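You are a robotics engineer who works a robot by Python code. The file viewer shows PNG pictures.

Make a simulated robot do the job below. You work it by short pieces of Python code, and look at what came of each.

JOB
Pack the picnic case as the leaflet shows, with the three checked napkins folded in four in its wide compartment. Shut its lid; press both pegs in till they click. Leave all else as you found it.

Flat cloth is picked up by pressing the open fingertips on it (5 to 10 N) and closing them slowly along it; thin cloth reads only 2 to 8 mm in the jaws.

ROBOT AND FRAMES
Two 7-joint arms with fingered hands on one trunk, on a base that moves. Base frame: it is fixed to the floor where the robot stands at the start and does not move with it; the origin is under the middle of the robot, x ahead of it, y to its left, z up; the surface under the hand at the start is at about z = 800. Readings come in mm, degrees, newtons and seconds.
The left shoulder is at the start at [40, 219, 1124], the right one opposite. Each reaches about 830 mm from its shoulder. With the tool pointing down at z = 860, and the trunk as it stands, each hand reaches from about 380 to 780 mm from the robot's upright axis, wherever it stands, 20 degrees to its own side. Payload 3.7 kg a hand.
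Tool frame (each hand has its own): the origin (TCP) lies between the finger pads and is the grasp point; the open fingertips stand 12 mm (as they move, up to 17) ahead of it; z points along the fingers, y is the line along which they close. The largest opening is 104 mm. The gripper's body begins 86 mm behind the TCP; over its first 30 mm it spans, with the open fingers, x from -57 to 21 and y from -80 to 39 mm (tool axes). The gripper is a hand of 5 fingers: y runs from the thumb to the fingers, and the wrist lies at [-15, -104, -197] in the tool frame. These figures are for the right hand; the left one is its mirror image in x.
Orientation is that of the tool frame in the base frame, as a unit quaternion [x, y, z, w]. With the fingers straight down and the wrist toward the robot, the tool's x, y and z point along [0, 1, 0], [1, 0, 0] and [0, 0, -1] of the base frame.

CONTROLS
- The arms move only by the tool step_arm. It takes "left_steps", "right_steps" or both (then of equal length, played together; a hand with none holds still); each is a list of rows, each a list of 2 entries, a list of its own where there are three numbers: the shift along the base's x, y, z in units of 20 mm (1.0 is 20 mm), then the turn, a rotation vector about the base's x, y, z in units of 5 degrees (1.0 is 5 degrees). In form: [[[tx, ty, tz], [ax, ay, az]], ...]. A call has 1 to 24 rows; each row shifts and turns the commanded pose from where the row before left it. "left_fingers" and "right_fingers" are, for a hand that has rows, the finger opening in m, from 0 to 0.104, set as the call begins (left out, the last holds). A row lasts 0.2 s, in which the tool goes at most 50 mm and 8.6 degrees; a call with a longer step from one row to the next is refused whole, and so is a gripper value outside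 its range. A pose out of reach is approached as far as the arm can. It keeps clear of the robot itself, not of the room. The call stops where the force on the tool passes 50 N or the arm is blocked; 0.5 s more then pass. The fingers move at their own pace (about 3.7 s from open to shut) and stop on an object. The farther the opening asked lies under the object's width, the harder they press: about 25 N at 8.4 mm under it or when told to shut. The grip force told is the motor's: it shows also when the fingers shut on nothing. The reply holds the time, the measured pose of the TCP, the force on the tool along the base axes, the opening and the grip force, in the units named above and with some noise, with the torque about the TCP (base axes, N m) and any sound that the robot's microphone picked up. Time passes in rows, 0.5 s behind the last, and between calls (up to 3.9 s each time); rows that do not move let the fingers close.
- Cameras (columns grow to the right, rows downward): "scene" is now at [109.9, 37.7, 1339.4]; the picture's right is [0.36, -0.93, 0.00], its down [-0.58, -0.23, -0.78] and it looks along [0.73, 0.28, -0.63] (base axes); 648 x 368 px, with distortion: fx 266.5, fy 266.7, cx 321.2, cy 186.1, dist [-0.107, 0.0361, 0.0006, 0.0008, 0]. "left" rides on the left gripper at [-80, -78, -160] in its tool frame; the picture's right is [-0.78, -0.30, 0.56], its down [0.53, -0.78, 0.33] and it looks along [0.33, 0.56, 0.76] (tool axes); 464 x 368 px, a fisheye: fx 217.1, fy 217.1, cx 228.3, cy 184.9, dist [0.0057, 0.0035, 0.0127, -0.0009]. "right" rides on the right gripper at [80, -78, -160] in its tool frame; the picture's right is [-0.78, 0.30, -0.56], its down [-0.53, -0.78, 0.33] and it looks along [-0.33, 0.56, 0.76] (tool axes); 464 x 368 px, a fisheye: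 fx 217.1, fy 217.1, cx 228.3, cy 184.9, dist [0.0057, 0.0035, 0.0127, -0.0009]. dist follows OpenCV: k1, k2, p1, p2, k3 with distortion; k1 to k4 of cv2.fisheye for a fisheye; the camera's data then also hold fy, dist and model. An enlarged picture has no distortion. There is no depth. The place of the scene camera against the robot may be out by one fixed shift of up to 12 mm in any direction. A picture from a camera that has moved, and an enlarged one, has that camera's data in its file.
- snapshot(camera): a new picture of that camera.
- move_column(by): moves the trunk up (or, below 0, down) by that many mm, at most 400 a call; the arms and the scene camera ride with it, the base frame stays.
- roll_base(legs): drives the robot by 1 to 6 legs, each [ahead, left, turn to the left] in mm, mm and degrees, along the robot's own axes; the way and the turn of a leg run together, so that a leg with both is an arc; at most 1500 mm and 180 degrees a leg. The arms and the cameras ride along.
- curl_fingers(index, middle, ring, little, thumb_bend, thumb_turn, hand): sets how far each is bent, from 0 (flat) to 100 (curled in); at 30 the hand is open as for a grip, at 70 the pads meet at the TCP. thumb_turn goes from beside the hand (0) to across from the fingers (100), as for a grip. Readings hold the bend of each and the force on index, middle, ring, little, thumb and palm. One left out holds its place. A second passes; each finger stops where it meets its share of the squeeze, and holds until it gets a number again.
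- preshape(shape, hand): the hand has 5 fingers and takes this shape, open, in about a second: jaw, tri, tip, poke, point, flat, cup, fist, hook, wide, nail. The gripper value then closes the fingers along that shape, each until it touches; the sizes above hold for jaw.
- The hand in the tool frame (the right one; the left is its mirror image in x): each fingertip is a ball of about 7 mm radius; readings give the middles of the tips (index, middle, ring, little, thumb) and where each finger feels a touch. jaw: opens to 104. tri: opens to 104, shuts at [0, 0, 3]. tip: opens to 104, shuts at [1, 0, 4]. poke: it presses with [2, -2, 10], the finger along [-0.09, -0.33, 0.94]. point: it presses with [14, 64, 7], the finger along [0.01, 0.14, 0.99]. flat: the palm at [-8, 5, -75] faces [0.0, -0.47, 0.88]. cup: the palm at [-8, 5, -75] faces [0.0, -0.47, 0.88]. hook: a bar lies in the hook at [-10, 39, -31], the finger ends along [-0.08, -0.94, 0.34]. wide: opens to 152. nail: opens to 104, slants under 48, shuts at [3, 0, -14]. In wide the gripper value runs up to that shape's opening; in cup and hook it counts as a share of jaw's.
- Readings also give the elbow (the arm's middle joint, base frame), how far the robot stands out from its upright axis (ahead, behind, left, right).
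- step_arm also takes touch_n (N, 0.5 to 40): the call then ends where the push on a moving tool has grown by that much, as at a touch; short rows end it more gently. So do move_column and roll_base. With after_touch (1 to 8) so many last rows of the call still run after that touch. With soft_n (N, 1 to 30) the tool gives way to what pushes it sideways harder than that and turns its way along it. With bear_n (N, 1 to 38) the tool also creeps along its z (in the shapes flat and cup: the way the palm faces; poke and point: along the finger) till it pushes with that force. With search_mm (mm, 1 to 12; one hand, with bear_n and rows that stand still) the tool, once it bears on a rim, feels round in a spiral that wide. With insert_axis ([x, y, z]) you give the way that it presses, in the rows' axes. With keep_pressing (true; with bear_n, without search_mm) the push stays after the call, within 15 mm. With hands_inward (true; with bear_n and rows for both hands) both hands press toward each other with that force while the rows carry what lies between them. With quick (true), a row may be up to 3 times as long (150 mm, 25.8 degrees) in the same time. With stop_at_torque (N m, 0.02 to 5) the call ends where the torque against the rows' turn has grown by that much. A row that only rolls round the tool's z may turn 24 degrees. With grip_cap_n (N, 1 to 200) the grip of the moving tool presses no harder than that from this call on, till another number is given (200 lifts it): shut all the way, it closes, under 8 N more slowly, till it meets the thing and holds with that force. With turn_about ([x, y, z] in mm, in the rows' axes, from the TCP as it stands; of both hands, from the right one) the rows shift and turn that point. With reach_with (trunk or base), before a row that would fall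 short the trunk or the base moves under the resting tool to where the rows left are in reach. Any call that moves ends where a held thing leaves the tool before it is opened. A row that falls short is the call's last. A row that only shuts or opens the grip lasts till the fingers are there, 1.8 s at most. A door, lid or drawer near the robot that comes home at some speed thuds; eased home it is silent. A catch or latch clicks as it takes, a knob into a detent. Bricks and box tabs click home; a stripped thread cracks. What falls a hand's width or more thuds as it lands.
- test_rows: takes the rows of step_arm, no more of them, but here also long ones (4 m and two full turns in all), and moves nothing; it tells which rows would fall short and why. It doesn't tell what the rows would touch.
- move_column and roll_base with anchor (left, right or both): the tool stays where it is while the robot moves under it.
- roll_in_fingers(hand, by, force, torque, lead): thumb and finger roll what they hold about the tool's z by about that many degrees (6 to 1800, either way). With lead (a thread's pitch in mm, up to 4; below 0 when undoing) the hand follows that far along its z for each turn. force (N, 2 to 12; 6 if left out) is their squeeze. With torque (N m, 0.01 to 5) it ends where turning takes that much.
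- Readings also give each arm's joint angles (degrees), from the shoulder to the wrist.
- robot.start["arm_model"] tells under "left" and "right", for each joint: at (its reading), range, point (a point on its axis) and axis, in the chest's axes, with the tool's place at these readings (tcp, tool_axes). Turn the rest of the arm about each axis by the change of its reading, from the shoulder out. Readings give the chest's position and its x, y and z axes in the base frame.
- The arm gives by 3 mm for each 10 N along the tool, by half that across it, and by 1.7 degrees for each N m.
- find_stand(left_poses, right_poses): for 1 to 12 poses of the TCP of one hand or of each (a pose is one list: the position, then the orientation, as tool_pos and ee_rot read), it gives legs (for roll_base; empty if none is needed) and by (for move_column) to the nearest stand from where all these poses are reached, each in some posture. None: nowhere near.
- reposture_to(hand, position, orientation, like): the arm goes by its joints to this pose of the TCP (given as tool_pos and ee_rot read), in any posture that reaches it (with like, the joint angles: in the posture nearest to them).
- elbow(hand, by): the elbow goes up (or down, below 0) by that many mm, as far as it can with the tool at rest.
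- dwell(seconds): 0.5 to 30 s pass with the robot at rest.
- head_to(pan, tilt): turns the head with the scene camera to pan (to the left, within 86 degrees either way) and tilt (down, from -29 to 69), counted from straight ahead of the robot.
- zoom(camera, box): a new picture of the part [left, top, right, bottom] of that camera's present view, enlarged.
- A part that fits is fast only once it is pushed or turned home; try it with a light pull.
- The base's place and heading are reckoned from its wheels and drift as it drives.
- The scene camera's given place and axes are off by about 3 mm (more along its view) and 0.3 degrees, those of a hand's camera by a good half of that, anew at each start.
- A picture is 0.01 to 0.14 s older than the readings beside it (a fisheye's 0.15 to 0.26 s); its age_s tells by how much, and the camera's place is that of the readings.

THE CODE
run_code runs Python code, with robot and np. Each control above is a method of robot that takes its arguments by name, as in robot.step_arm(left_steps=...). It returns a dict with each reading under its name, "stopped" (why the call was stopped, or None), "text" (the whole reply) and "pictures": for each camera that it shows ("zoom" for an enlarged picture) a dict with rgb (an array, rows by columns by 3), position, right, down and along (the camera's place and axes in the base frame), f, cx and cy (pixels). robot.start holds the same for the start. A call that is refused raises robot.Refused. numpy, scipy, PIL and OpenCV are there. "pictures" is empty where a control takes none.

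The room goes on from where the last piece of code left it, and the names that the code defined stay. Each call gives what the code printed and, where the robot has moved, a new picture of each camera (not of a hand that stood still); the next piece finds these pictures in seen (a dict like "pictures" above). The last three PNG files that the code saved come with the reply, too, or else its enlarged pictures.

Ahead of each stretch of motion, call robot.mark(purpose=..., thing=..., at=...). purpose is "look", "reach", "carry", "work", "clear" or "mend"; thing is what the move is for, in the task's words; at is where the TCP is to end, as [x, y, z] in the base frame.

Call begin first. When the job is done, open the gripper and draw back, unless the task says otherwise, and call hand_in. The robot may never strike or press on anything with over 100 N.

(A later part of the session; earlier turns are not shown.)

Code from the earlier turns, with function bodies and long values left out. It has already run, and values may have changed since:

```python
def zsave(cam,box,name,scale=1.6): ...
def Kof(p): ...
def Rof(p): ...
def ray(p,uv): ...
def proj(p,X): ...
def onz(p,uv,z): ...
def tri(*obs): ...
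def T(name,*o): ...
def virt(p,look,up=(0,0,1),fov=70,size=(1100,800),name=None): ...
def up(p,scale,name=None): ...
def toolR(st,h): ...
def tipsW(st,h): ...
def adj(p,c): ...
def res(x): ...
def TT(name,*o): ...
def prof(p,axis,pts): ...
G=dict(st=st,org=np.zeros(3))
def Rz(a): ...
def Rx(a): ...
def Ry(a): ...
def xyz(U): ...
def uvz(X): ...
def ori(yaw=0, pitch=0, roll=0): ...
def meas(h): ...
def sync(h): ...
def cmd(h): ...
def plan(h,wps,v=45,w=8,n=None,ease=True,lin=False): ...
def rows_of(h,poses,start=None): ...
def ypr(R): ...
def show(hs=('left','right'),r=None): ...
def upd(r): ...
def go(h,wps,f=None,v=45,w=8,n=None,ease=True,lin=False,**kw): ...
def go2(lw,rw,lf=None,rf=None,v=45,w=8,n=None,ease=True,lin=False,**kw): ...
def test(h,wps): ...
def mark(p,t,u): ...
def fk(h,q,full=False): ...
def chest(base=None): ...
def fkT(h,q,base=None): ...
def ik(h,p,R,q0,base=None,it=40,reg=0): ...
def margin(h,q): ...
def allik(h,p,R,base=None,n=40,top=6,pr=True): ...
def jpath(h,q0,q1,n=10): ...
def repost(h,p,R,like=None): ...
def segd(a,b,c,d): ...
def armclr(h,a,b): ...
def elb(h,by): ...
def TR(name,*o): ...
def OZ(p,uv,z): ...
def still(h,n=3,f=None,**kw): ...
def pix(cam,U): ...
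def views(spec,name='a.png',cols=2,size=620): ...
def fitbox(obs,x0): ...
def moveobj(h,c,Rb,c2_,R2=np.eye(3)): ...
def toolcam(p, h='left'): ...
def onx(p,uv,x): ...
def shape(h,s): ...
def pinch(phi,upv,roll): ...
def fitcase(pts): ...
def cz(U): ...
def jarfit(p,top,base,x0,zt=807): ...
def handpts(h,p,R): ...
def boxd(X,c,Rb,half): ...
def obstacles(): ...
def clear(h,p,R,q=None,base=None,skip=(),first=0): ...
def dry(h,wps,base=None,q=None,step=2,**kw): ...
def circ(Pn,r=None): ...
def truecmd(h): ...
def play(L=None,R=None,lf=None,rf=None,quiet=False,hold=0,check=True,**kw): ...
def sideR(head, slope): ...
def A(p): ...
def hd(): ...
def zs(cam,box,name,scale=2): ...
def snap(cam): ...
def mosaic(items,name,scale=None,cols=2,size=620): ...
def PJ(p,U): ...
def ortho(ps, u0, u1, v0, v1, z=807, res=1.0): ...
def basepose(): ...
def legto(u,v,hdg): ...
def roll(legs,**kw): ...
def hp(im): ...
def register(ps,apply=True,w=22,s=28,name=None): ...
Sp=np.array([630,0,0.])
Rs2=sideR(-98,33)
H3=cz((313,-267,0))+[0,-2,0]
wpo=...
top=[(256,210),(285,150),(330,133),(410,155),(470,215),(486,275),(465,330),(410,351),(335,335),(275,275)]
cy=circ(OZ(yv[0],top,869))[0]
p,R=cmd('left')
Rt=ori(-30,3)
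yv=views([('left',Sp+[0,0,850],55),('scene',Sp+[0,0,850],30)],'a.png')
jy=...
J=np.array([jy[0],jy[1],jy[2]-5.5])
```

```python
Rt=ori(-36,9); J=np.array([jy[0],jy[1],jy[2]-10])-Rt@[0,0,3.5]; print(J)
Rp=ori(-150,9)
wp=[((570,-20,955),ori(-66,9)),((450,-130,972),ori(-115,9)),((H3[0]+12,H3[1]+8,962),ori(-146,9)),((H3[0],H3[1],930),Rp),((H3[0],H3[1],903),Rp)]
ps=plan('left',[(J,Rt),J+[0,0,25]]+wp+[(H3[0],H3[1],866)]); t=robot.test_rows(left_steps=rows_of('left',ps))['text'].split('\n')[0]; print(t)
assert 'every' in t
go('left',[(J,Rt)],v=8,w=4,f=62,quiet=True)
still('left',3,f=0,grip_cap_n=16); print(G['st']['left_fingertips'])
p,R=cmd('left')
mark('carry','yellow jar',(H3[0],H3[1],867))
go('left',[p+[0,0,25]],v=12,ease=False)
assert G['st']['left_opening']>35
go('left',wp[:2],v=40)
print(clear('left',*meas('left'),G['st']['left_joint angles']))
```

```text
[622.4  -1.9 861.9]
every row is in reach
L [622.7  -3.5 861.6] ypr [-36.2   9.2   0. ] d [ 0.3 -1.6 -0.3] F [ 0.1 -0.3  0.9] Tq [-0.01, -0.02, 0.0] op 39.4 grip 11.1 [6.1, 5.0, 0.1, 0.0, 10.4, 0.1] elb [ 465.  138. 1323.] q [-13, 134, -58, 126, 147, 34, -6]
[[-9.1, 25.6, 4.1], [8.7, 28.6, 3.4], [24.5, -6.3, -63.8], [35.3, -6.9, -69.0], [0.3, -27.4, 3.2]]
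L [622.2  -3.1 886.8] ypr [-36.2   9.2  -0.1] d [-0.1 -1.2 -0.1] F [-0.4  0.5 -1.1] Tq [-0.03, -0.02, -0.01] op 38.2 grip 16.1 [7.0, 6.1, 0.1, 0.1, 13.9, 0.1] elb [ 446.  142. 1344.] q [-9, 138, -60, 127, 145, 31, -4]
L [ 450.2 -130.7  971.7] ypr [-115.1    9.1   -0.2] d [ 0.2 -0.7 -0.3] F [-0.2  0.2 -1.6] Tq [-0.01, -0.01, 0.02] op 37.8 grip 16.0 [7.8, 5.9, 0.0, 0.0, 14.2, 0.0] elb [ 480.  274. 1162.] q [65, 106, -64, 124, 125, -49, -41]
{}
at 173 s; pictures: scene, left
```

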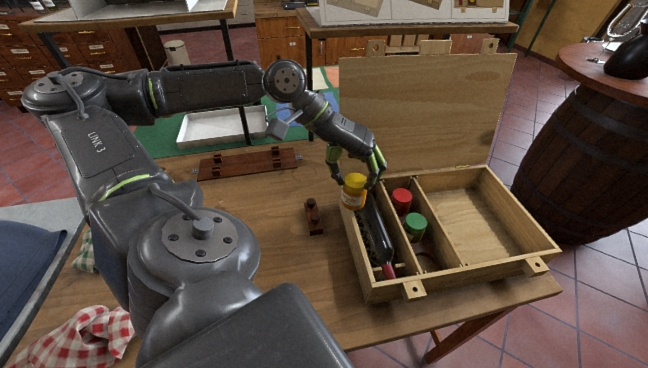

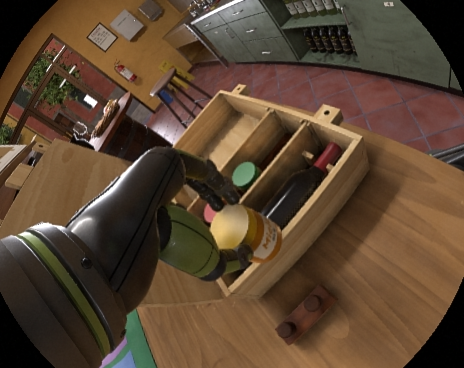

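```python
go('left',wp[2:],v=38)
print(clear('left',*meas('left'),G['st']['left_joint angles']))
m=views([('scene',(H3[0],H3[1],860),30),('left',(H3[0],H3[1],850),55)],cols=2)
```

```text
L [ 328.  -266.8  901.8] ypr [-149.9    9.1    0.1] d [-0.  -2.  -1.2] F [-0.2  0.1 -1.6] Tq [0.0, -0.02, 0.02] op 37.6 grip 15.7 [7.7, 6.1, 0.1, 0.1, 14.3, 0.1] elb [ 530.   70. 1056.] q [62, 63, -63, 109, 111, -62, -47]
{'case': (-1, 0)}
at 175 s; pictures: scene, left, a.png
```

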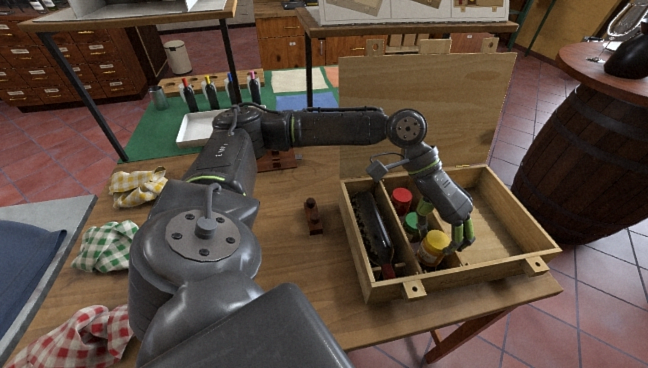

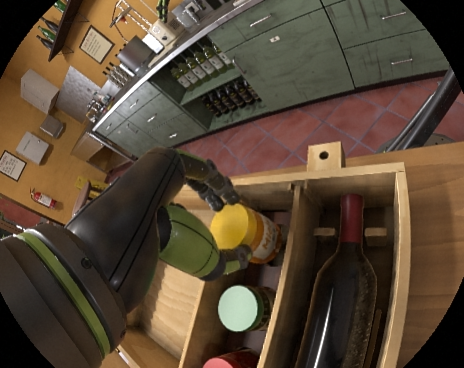

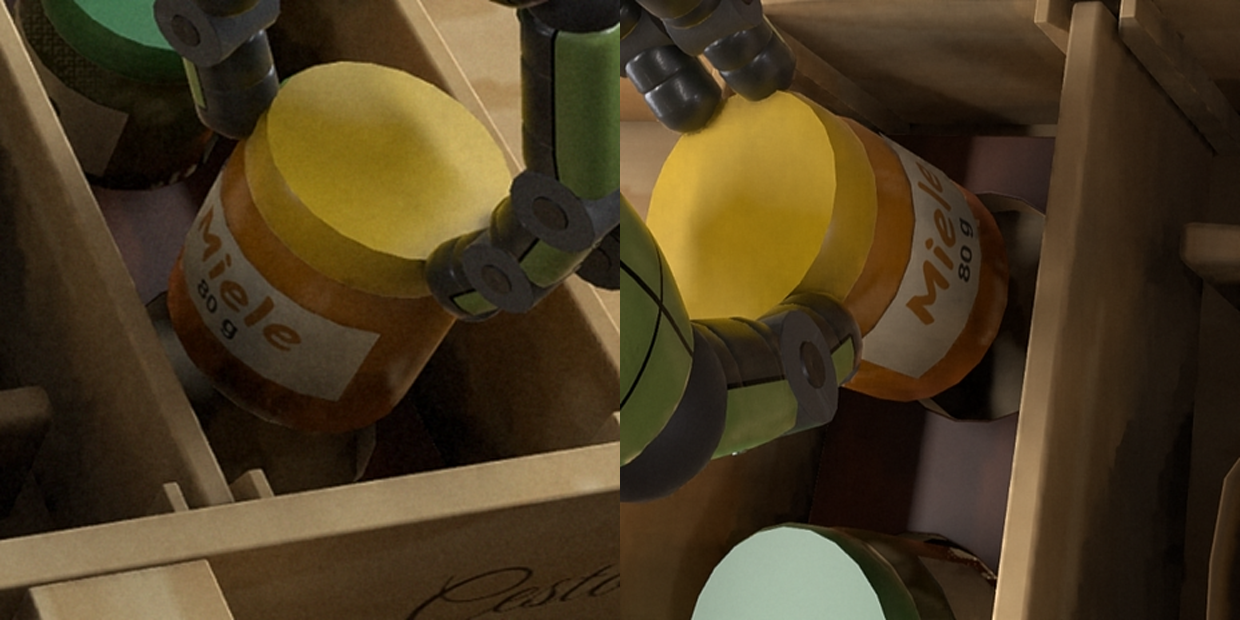

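```python
hh=circ(OZ(m[1],[(920,402),(955,419),(990,421),(1015,412),(1042,213),(1015,198),(980,193)],826),25.3)
fh=circ(OZ(m[1],[(870,397),(915,401),(960,380),(995,335),(1008,280),(997,225),(970,193)],848),23.3)
th_=circ(OZ(m[1],[(648,225),(680,138),(790,95),(825,130),(836,190),(810,270),(770,310)],908))
fs=circ(OZ(m[0],[(168,305),(190,365),(250,415),(320,434),(370,425)],851),23.3)
hs=circ(OZ(m[0],[(146,305),(163,291),(375,430),(372,460),(360,478)],829),26.3)
print(hh,fh,th_,hs,fs,H3,sep='\n')
d=((hh[0]-fh[0])[:2]+(hs[0]-fs[0])[:2])/2; print(d)
assert np.linalg.norm(d)<6 and np.linalg.norm((hh[0]-fh[0])[:2]-d)<2.5
p,R=cmd('left')
go('left',[p+[d[0],d[1],-10],p+[d[0],d[1],-43]],v=4.5,ease=False,lin=True,touch_n=3.5)
m=views([('scene',(H3[0],H3[1],850),30),('left',(H3[0],H3[1],845),55)],cols=2)
```

```text
(array([ 327.1, -260.8,   25.5]), array([ 0. ,  0.2,  0.3, -0. , -0.1,  0.2,  0.4]))
(array([ 329.7, -265.6,   24.3]), array([ 0.7,  0.3, -0.1, -0.3, -0.3,  0.4,  0.8]))
(array([ 331.3, -266.1,   21.1]), array([-0.5,  0.4,  0.3, -0.3, -0.4,  0.2,  0.3]))
(array([ 326.4, -261.2,   26.3]), array([-0.3,  0.3, -0.3,  0.3,  0. ]))
(array([ 328. , -264.6,   24. ]), array([ 0.2,  0.1, -0.3, -0.1,  0.4]))
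[ 328.  -264.8    0. ]
[-2.1  4.1]
>> stopped in row 10 (left hand): the force on the tool changed by as much as was asked; the commanded pose now lies on the row's line, as far along as the tool got | stopped in row 10 (left hand): the force on the tool changed by as much as was asked; the commanded pose now lies on the row's line, as far along as the tool got
L [ 326.  -263.   869.2] ypr [-149.8    9.1    0.1] d [0. 0. 0.] F [ 0.1  0.2 -1. ] Tq [0.01, 0.02, 0.0] op 38.0 grip 16.2 [7.5, 6.4, 0.1, 0.1, 14.3, 0.0] elb [ 528.   75. 1045.] q [58, 63, -64, 109, 109, -58, -50]
at 177 s; pictures: scene, left, a.png
```

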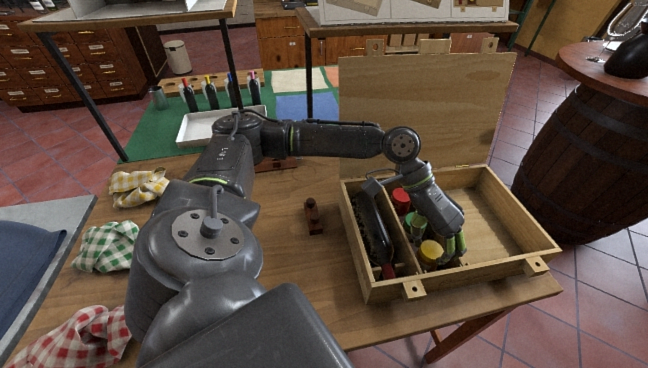

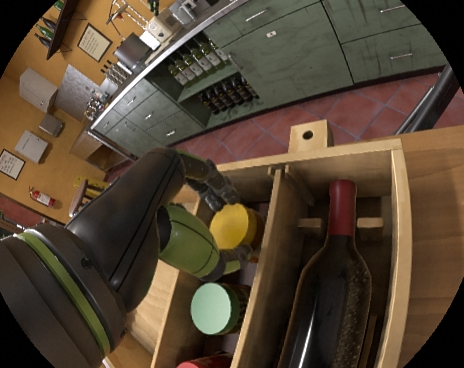

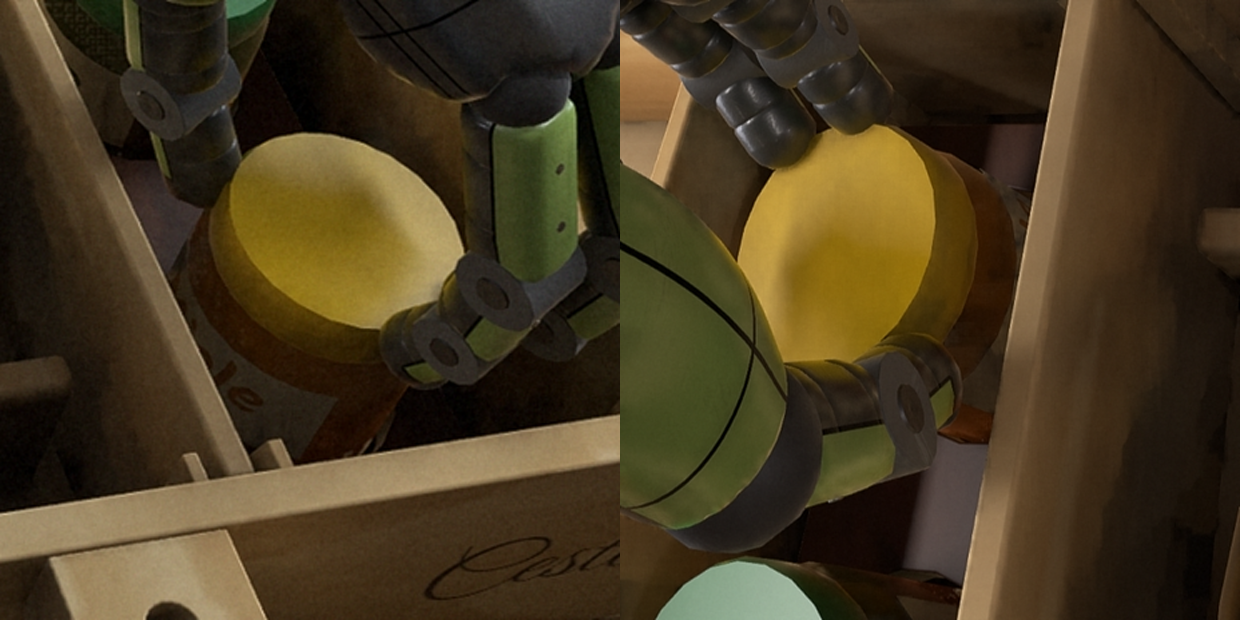

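```python
p,R=cmd('left')
mark('clear','yellow jar',(390,-240,1010))
still('left',2,f=51,quiet=True)
go('left',[p+[0,0,32]],v=16,ease=False,quiet=True)
go('left',[(p+[10,5,80],R),((390,-235,1010),ori(-105,5))],f=70)
cs=zs('scene',[330,150,580,320],'b.png')
mark('reach','red checked napkin',(320,370,1010))
roll([legto(-115,125,0)]); show()
upd(robot.head_to(pan=8,tilt=50));
```

```text
L [ 390.5 -234.4 1009.9] ypr [-105.1    5.3    0.2] d [ 0.5  0.6 -0.1] F [-0.2  0.2  0. ] Tq [-0.02, -0.02, 0.02] op 70.0 grip 0.1 [0.0, 0.0, 0.0, 0.1, 0.0, 0.0] elb [ 535.  142. 1110.] q [73, 78, -55, 126, 91, -65, 10]
base [-112.5  123.9    0.8] [480.0, 370.0, 600.0, 570.0]
L [ 296.9  371.4 1009.6] ypr [-37.8   5.3   0.2] d [0. 0. 0.] F [-0.2 -0.2  0.1] Tq [0.04, -0.01, 0.02] op 70.0 grip 0.0 [0.0, 0.0, 0.0, 0.0, 0.0, 0.0] elb [   4.  649. 1110.] q [73, 78, -55, 126, 91, -65, 10]
R [ 302.8 -315.4 1029.4] ypr [ 7.5 25.2 -0.1] d [0. 0. 0.] F [-0.4 -0.4 -0.3] Tq [0.03, -0.1, 0.04] op 103.9 grip 0.2 [0.1, 0.0, 0.0, 0.0, 0.1, 0.0] elb [-115. -387. 1002.] q [-28, 62, 58, 124, 77, -62, 5]
at 186 s; pictures: scene, right, left, b.png
```

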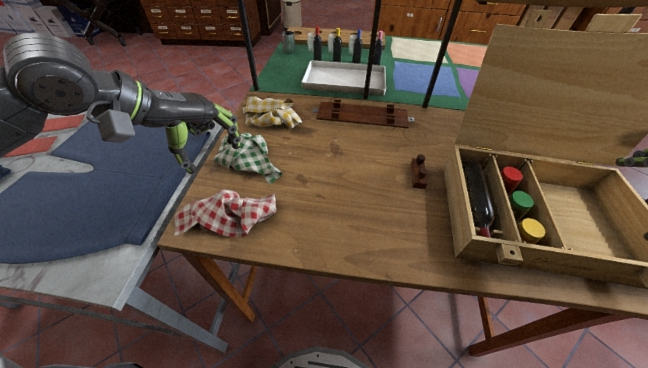

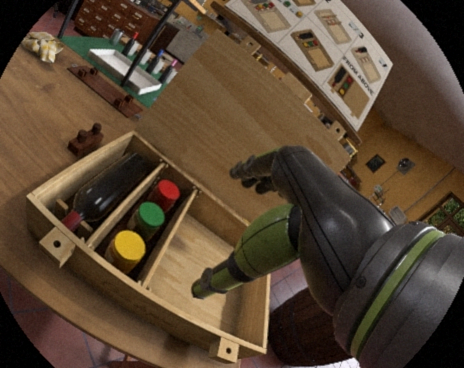

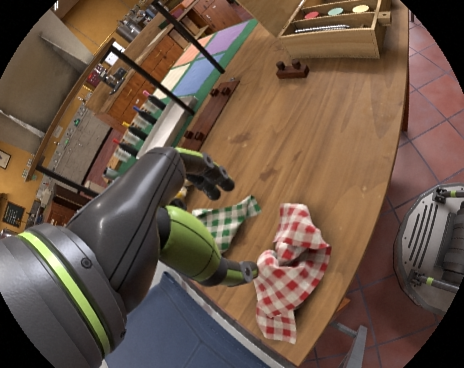

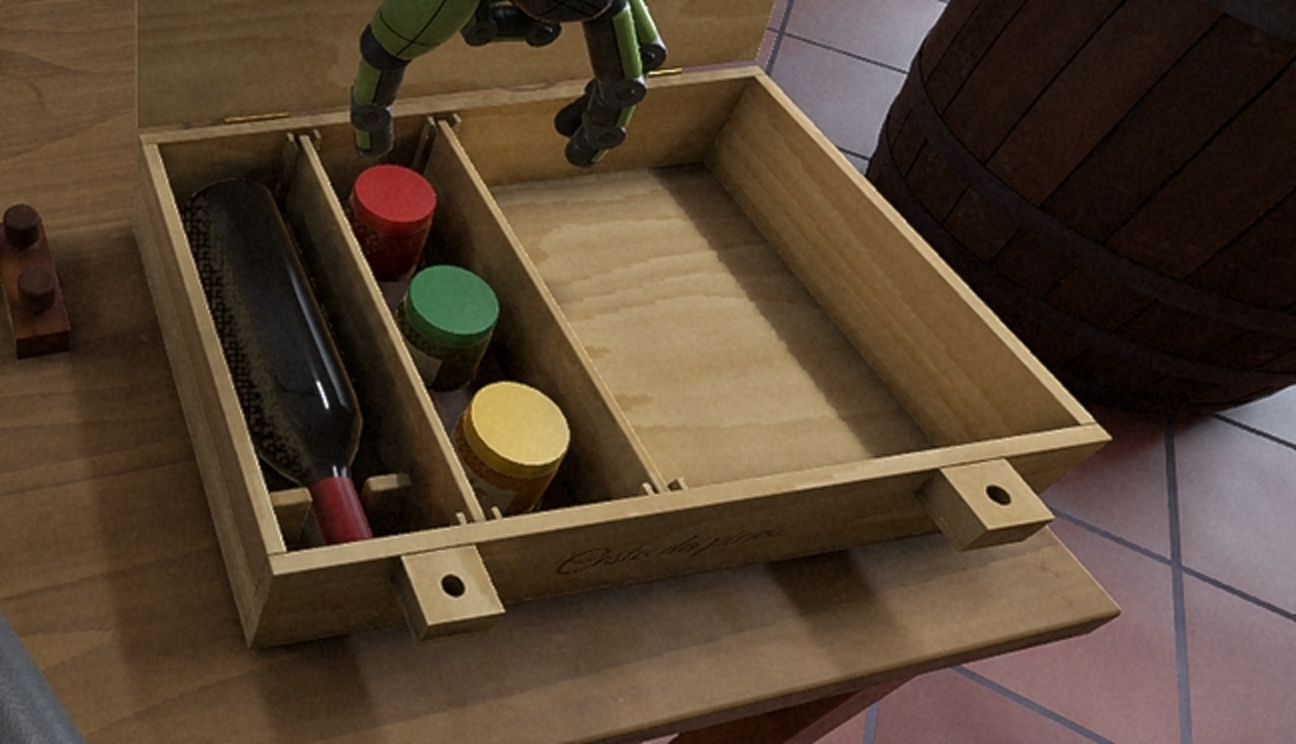

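```python
print(G['st']['time'])
ps=[zs('scene',b,None) for b in ([230,90,460,220],[250,170,470,295])]
register(ps); register(ps)
print(np.round(basepose(),1)); show()
ns=zs('scene',[165,180,290,245],'a.png')
nl=views([('left',(300,410,815),75)],'b.png',cols=1,size=1100)[0]
```

```text
186.5
n 17 shift [-2.55, 9.45, 0.38] res [0.2 0.2 0.1 0.3 0.3 0.4 0.6 1.8 0.5 0.8 1.6 0.8 0.6 0.6 0.1 2.3 0.3] raw [[-3.8, 13.7], [-3.9, 13.2], [-4.6, 13.1], [-4.4, 12.6], [-4.1, 12.2], [-4.4, 11.1], [-2.9, 14.4], [-2.3, 15.7], [-1.9, 13.9], [-1.5, 14.1], [-3.7, 13.0], [-3.5, 13.8], [-4.2, 11.0], [-3.3, 10.9], [-4.8, 13.4], [-1.3, 10.4], [-3.5, 12.8]]
n 17 shift [-0.01, 0.12, -0.0] res [0.2 0.1 0.1 0.3 0.4 0.4 0.6 1.7 0.5 0.9 1.6 0.7 0.6 0.6 0.1 2.3 0.4] raw [[-0.1, 0.2], [-0.1, 0.2], [-0.1, 0.2], [-0.3, 0.2], [-0.3, 0.4], [-0.4, 0.1], [-0.2, 0.6], [-0.1, 1.7], [0.5, -0.2], [0.8, -0.4], [0.6, -1.4], [0.6, -0.2], [-0.6, 0.1], [-0.6, 0.2], [-0.0, 0.2], [0.8, -2.0], [-0.2, 0.4]]
[-109.2  115.1    0.5]
L [ 301.5  360.  1009.8] ypr [-38.1   5.3   0.2] d [-0.3  0.1  0.2] F [-0.  -0.1 -0.1] Tq [0.02, -0.01, 0.01] op 70.0 grip 0.1 [0.0, 0.1, 0.1, 0.0, 0.0, 0.0] elb [  11.  640. 1110.] q [73, 78, -55, 126, 91, -65, 10]
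R [ 302.9 -326.9 1029.5] ypr [ 7.1 25.3 -0.1] d [-0.3  0.1  0.1] F [-0.5 -0.5 -0.1] Tq [0.03, -0.08, 0.04] op 103.9 grip 0.0 [0.1, 0.0, 0.1, 0.0, 0.0, 0.1] elb [-115. -396. 1002.] q [-28, 62, 58, 124, 77, -62, 5]
at 186 s; pictures: a.png, b.png
```

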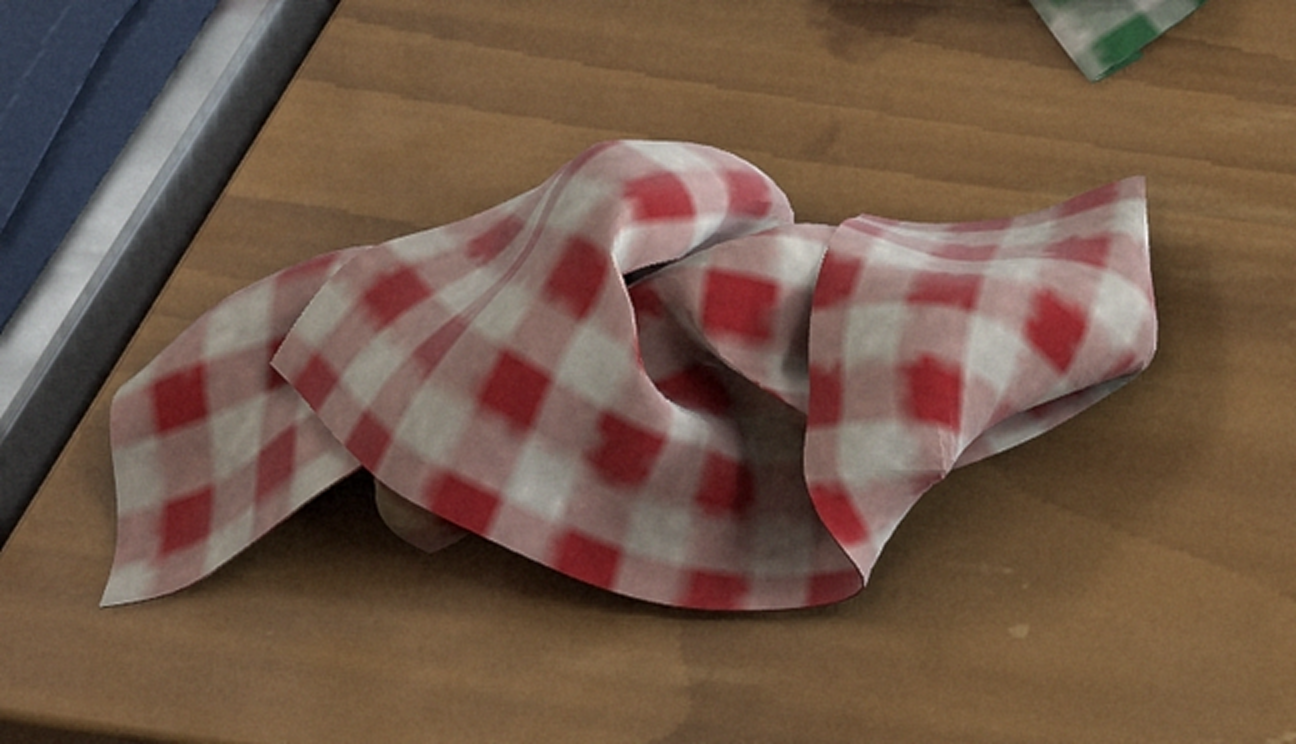

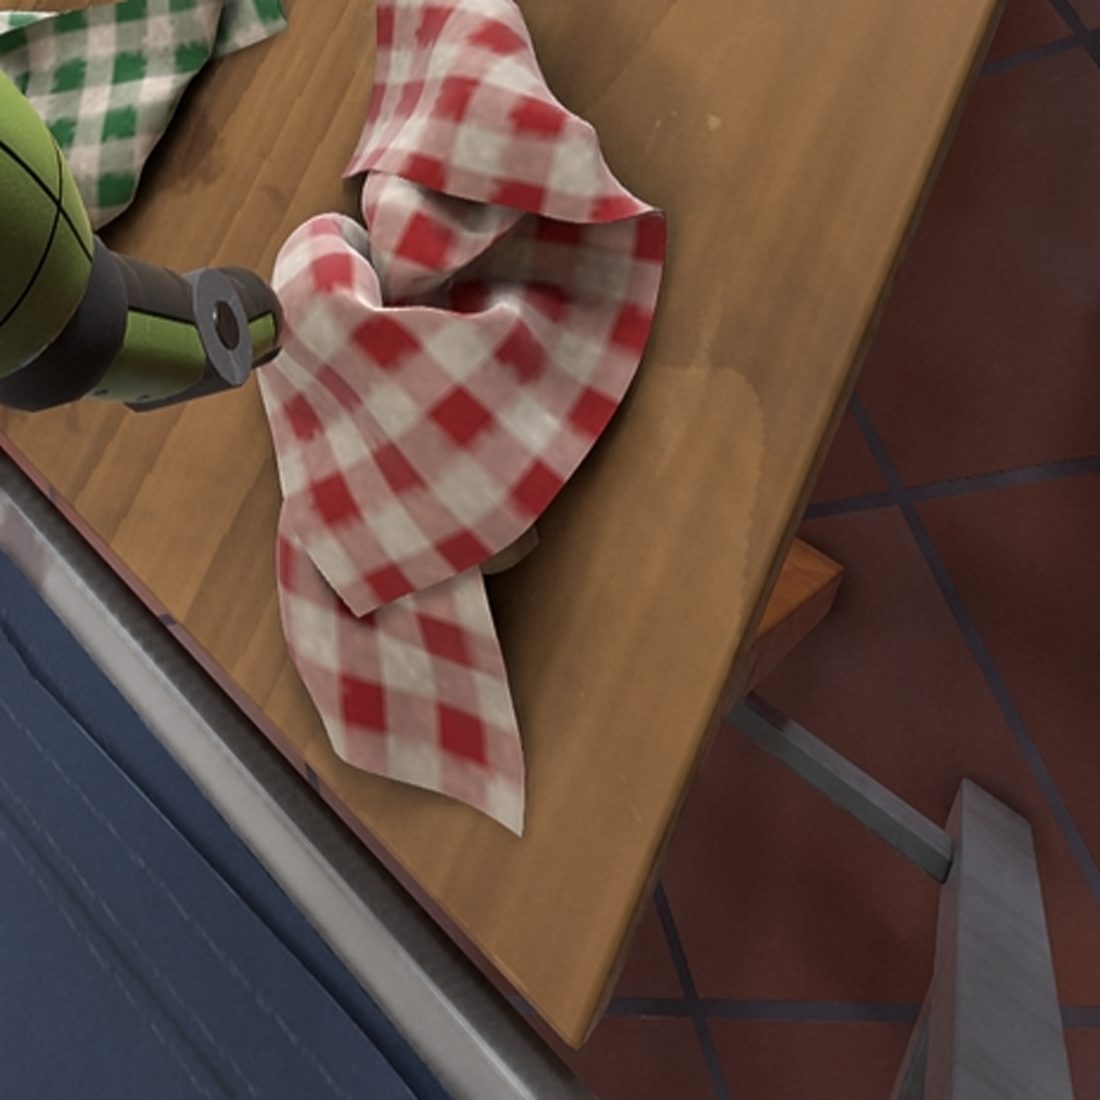

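```python
cA=TR('A',(ns,(100,606)),(nl,(522,836)))
E=[TR(n,(ns,a_),(nl,b_)) for n,a_,b_ in [('B',(272,363),(360,617)),('e1',(300,388),(392,598)),('e2',(360,462),(475,567)),('e3',(455,520),(548,500)),('e4',(582,578),(607,420)),('e5',(715,609),(645,330)),('e6',(830,601),(665,245)),('k',(865,585),(662,212)),('e7',(822,522),(620,218)),('e8',(806,393),(515,210)),('e9',(818,277),(417,182)),('C',(860,215),(345,177))]]
print(np.linalg.norm(np.diff(E,axis=0),axis=1),np.linalg.norm(np.diff(E,axis=0),axis=1).sum())
TR('sq1',(ns,(188,520)),(nl,(462,735))); TR('sq2',(ns,(178,398)),(nl,(364,702))); TR('sq3',(ns,(275,467)),(nl,(447,640))); TR('sq4',(ns,(515,390)),(nl,(460,418)))
TR('spot',(ns,(1017,631)),(nl,(714,122)))
m=views([('left',(350,330,830),45),('scene',(350,330,830),25),('right',(330,380,830),30)],'c.png',cols=2)
```

```text
A [232.8 492.7 813.1] [1.4 1.4]
B [284.2 469.3 837.5] [0.8 0.8]
e1 [277.9 458.8 839.2] [0.8 0.8]
e2 [262.4 438.1 837.8] [0.6 0.6]
e3 [253.  412.5 836. ] [0.8 0.8]
e4 [250.6 387.3 822.2] [0.7 0.7]
e5 [252.5 360.4 812.9] [0.8 0.8]
e6 [256.2 335.3 815.9] [0.2 0.2]
k [259.1 327.2 820.3] [0.4 0.4]
e7 [264.5 335.  835.9] [0.6 0.6]
e8 [289.6 346.2 844.3] [0.3 0.3]
e9 [318.1 352.5 848. ] [0.3 0.3]
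C [356.  362.5 819.6] [0.2 0.2]
[12.4 25.9 27.4 28.8 28.6 25.6  9.7 18.2 28.8 29.4 48.3] 282.9623663013923
sq1 [254.  482.2 816.8] [1. 1.]
sq2 [275.  488.  833.4] [1.4 1.4]
sq3 [263.4 461.1 829.3] [1.1 1.1]
sq4 [277.3 404.9 851.2] [0.4 0.4]
spot [258.2 294.7 810.4] [0.3 0.3]
at 186 s; pictures: c.png
```

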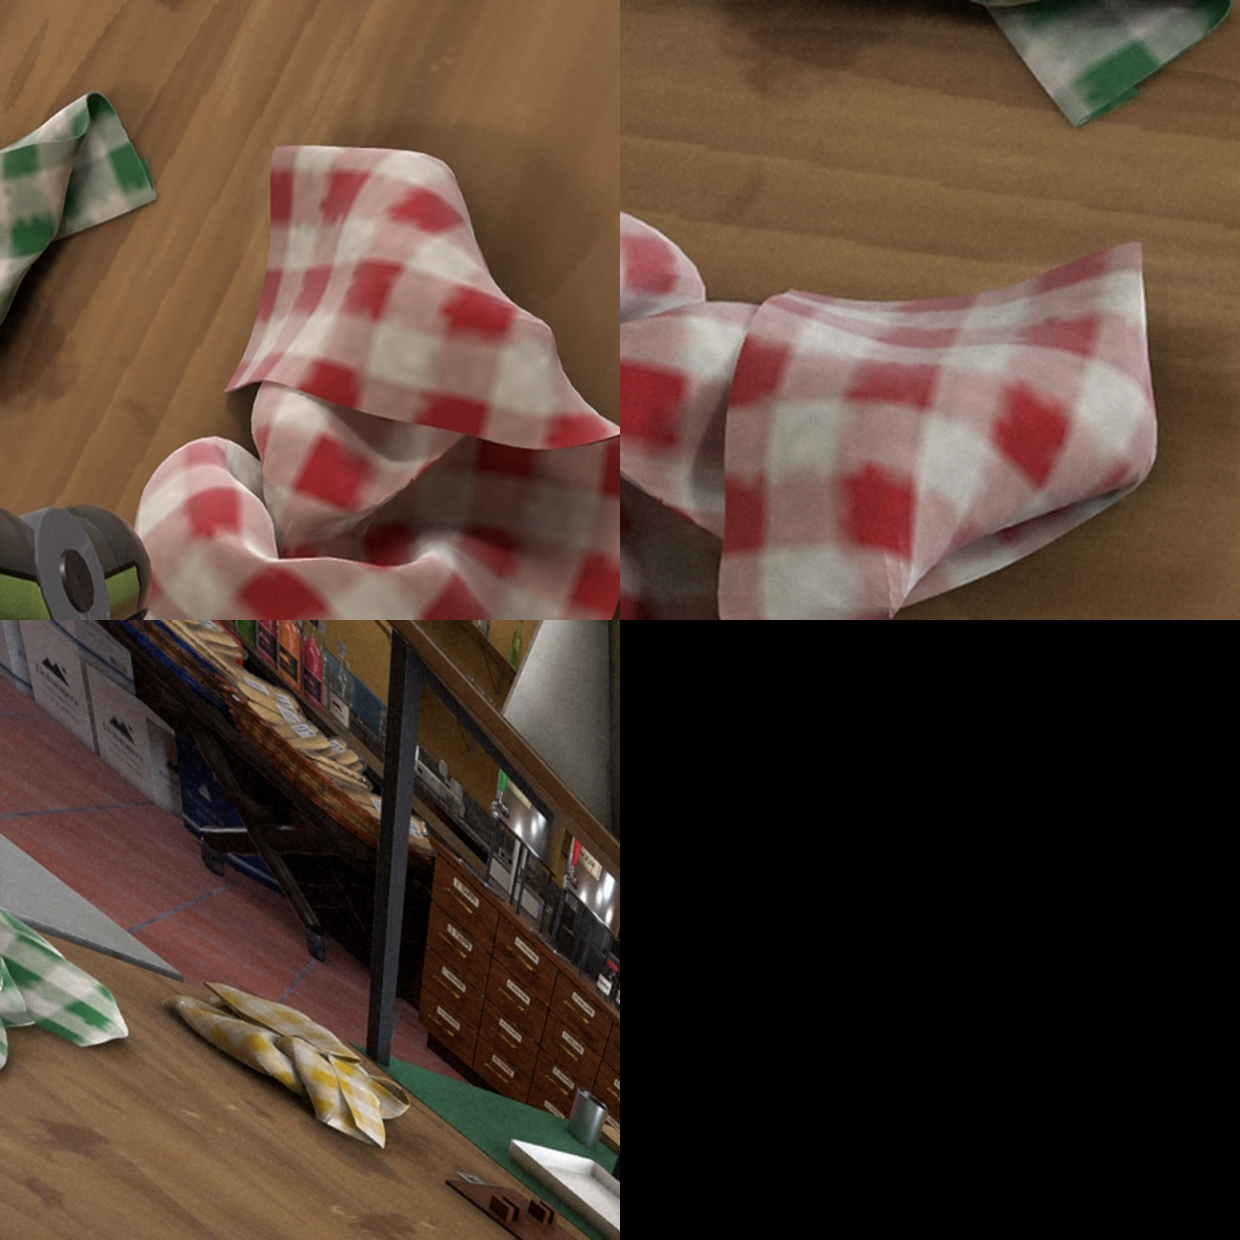

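```python
Rc_=ori(-17,0); dg=Rc_[:,1]
PA=np.array([232,494,0.])+dg*21
mark('reach','red checked napkin',PA+[0,0,818])
go('left',[((265,470,930),ori(-22,2)),(PA+[0,0,875],Rc_),PA+[0,0,848]],f=18)
print(G['st']['left_fingertips'])
m=views([('left',PA+[0,0,820],45),('scene',PA+[0,0,825],22)])
```

```text
L [250.9 487.9 847.7] ypr [-17.2   0.2   0.1] d [-1.2  0.1 -0.3] F [-0.3 -0.3  0.1] Tq [0.06, -0.03, 0.04] op 18.5 grip 0.1 [0.0, 0.1, 0.1, 0.0, 0.0, 0.1] elb [ -95.  647. 1148.] q [53, 100, -74, 126, 70, -34, 19]
[[-9.0, 16.1, 3.6], [9.0, 15.8, 3.3], [25.2, -7.1, -54.7], [36.4, -8.6, -61.7], [0.0, -16.2, 2.6]]
at 188 s; pictures: scene, left, a.png
```

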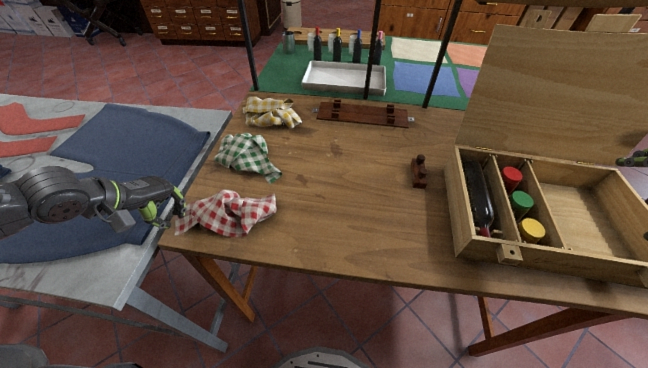

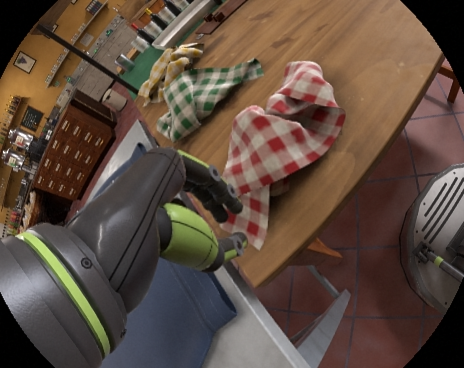

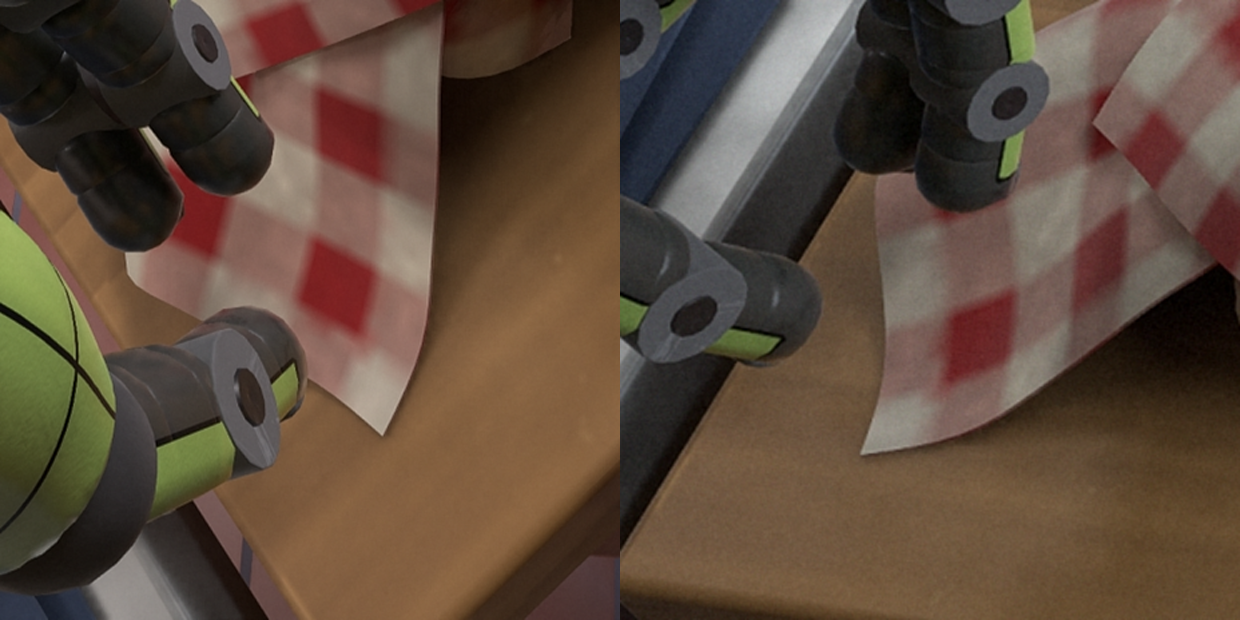

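```python
cA=TR('A',(m[0],(384,436)),(m[1],(861,455))); print(OZ(m[0],(384,436),809),OZ(m[1],(861,455),809))
s1=TR('sq1',(m[0],(336,285)),(m[1],(980,337)))
PA=np.r_[OZ(m[0],(384,436),811)[:2],0]+dg*22; print(PA)
def pinch_cloth(h,P,R=None,press=6,cap=200):
    P=np.array(P,float)
    go(h,[((P[0],P[1],826),R if R is not None else cmd(h)[1])],v=12,quiet=True,ease=False)
    still(h,4,bear_n=press)
    still(h,6,f=0,bear_n=press,grip_cap_n=cap); print(G['st'][h+'_fingertips'])
pinch_cloth('left',PA)
m=views([('left',PA+[0,0,820],45),('scene',PA+[0,0,825],22)])
```

```text
A [229.9 493.3 813.6] [1.4 1.4]
[230.2 494.7 809. ] [233.5 496.7 809. ]
sq1 [252.6 484.4 814.2] [1.7 1.7]
[250.4 487.7   0. ]
L [249.1 487.9 816.3] ypr [-17.2   0.2  -0. ] d [0. 0. 0.] F [-0.1 -0.1  0. ] Tq [0.0, -0.02, 0.02] op 18.5 grip 0.1 [0.0, 0.0, 0.0, 0.1, 0.0, 0.0] elb [ -85.  649. 1140.] q [50, 97, -78, 125, 62, -30, 24]
L [249.6 487.1 810.2] ypr [-17.2   0.3  -0. ] d [0. 0. 0.] F [0.  0.9 5.4] Tq [-0.04, -0.0, 0.02] op 0.0 grip 25.0 [0.0, 0.0, 0.0, 0.1, 0.0, 0.1] elb [ -82.  649. 1137.] q [50, 97, -78, 124, 61, -29, 25]
[[-8.5, 2.6, 4.4], [9.1, -1.7, 3.1], [24.3, -6.5, -63.4], [36.3, -6.9, -67.0], [0.0, -1.4, 2.4]]
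at 193 s; pictures: scene, left, a.png
```

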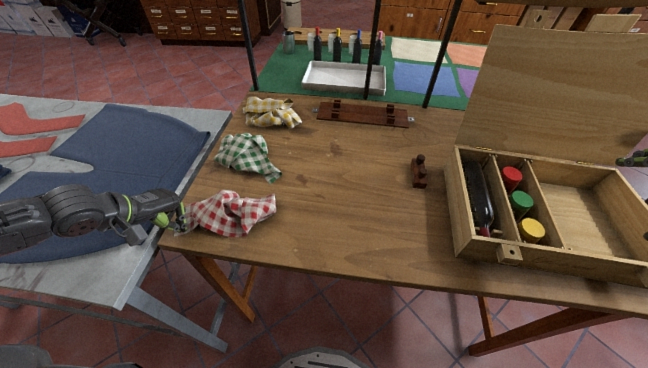

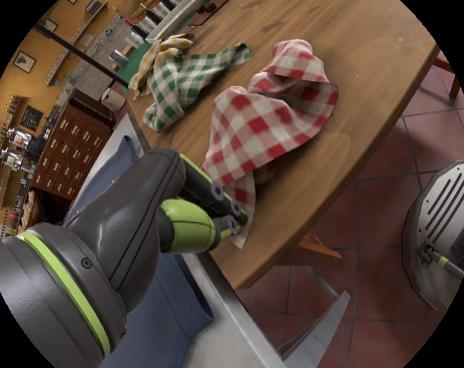

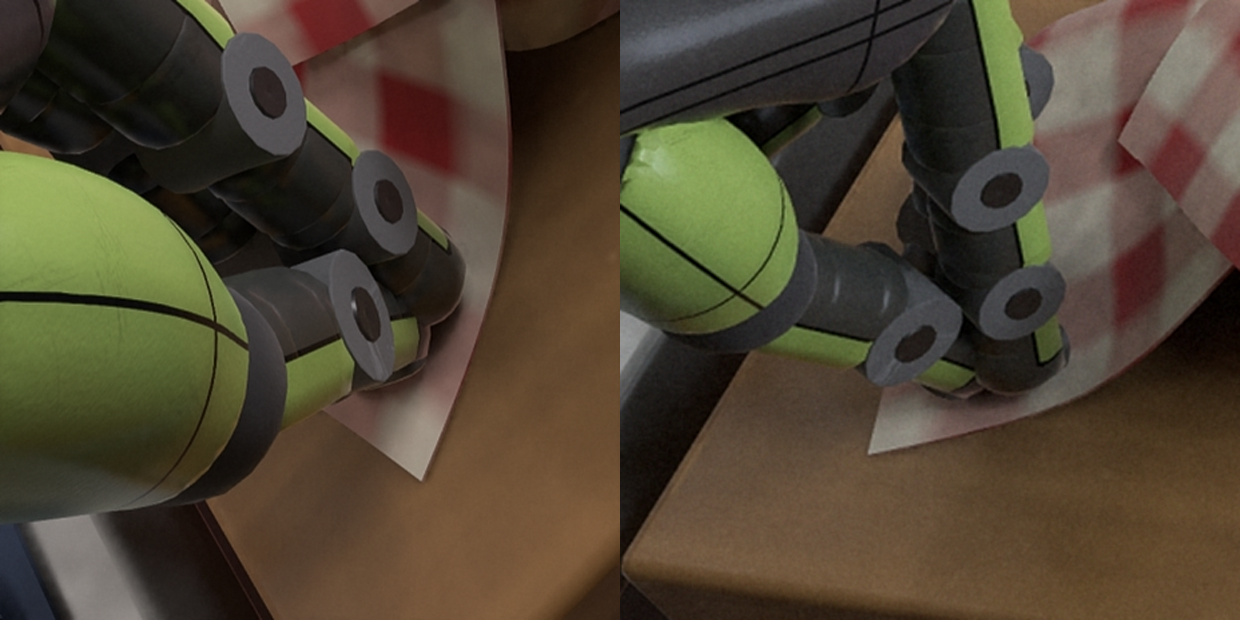

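```python
p,R=cmd('left')
go('left',[p+[0,0,24]],v=10)
m=views([('left',PA+[0,0,825],45),('scene',PA+[0,0,830],22)])
```

```text
L [249.1 487.  831.7] ypr [-17.2   0.1   0.1] d [-0.4 -0.  -2.5] F [-0.1  0.  -0.1] Tq [0.01, -0.01, 0.0] op 0.0 grip 2.3 [0.0, 0.0, 0.0, 0.1, 0.0, 0.0] elb [ -90.  647. 1145.] q [51, 99, -75, 126, 66, -32, 22]
at 194 s; pictures: scene, left, a.png
```

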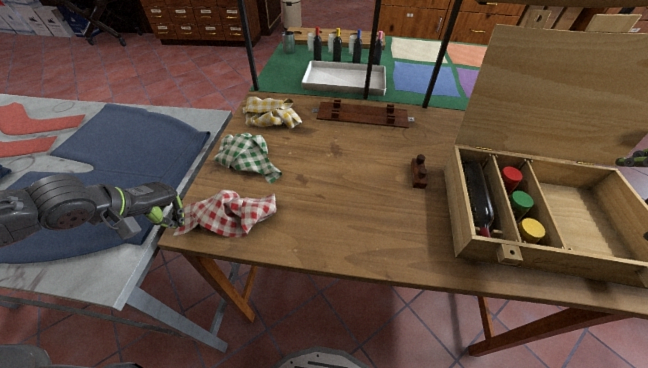

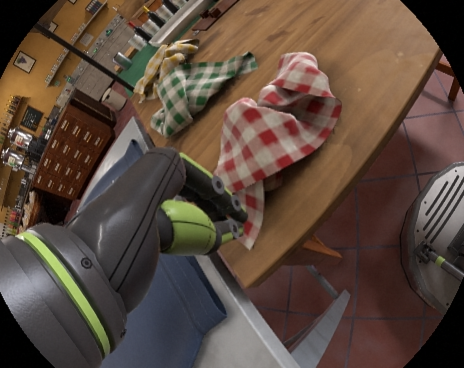

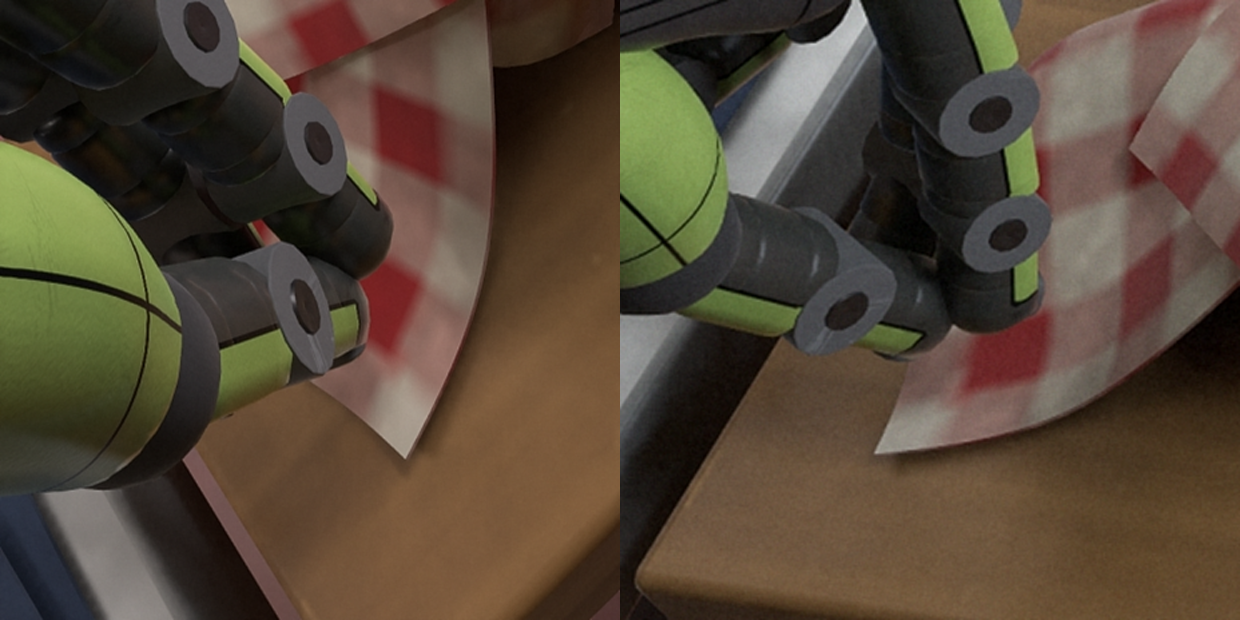

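```python
TR('A',(m[0],(406,458)),(m[1],(875,454))); TR('sq1',(m[0],(385,318)),(m[1],(1008,360))); print(uvz(tipsW(G['st'],'left')),G['st']['left_fingertips'])
```

```text
A [228.6 494.1 815.1] [1.5 1.5]
sq1 [251.1 486.9 806.6] [2.5 2.5]
[[251.4 476.7 827.9]
 [254.5 494.2 828.2]
 [250.3 513.3 891.6]
 [252.4 523.9 897.7]
 [245.6 487.6 828.7]] [[-9.2, 5.2, 3.8], [8.5, 3.0, 3.5], [25.5, -6.6, -59.9], [36.3, -7.7, -66.0], [-0.5, -3.5, 3.0]]
at 194 s; pictures: none, as the robot has not moved
```

```python
Rc_=ori(-11,0); PA=np.array([229.5,494.5,0])+Rc_[:,1]*23.5
mark('mend','red checked napkin',PA+[0,0,812])
def pinch_cloth(h,P,R=None,press=7,cap=7,op=None,z0=822):
    P=np.array(P,float); R=R if R is not None else cmd(h)[1]
    go(h,[((P[0],P[1],z0),R)],v=10,quiet=True,ease=False,f=op,hold=0 if op is None else 2)
    go(h,[((P[0],P[1],800),R)],v=2.5,ease=False,touch_n=3,quiet=True,check=False)
    still(h,4,bear_n=press)
    still(h,8,f=0,bear_n=press,grip_cap_n=cap); print(G['st'][h+'_fingertips'])
go('left',[(PA+[0,0,838],Rc_)],f=23,hold=3,quiet=True)
pinch_cloth('left',PA)
m=views([('left',PA+[0,0,815],45),('scene',PA+[0,0,825],22)])
```

```text
>> stopped in row 5 (left hand): the force on the tool changed by as much as was asked; the commanded pose now lies on the row's line, as far along as the tool got | stopped in row 5 (left hand): the force on the tool changed by as much as was asked; the commanded pose now lies on the row's line, as far along as the tool got
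L [253.8 489.7 810.8] ypr [-10.9   0.1  -0.1] d [0. 0. 0.] F [ 1.2 -0.5  7.6] Tq [-0.07, -0.1, 0.02] op 18.9 grip 1.9 [0.1, 0.0, 0.1, 0.1, 0.0, 0.0] elb [ -79.  649. 1135.] q [50, 96, -78, 125, 53, -32, 38]
>> stopped in row 4 (left hand): the held thing left the tool; the commanded pose is now the measured one | stopped in row 4 (left hand): the held thing left the tool; the commanded pose is now the measured one
L [253.4 490.4 811.1] ypr [-10.9   0.2  -0.1] d [0. 0. 0.] F [0.7 0.7 4.5] Tq [-0.05, -0.08, 0.02] op 5.4 grip 0.1 [0.1, 0.0, 0.0, 0.1, 0.0, 0.0] elb [ -80.  649. 1136.] q [50, 96, -78, 125, 52, -32, 38]
[[-7.9, 10.6, 4.2], [8.6, 8.6, 3.9], [24.8, -7.3, -56.0], [36.1, -8.0, -61.3], [-0.4, -9.4, 3.4]]
at 200 s; pictures: scene, left, a.png
```

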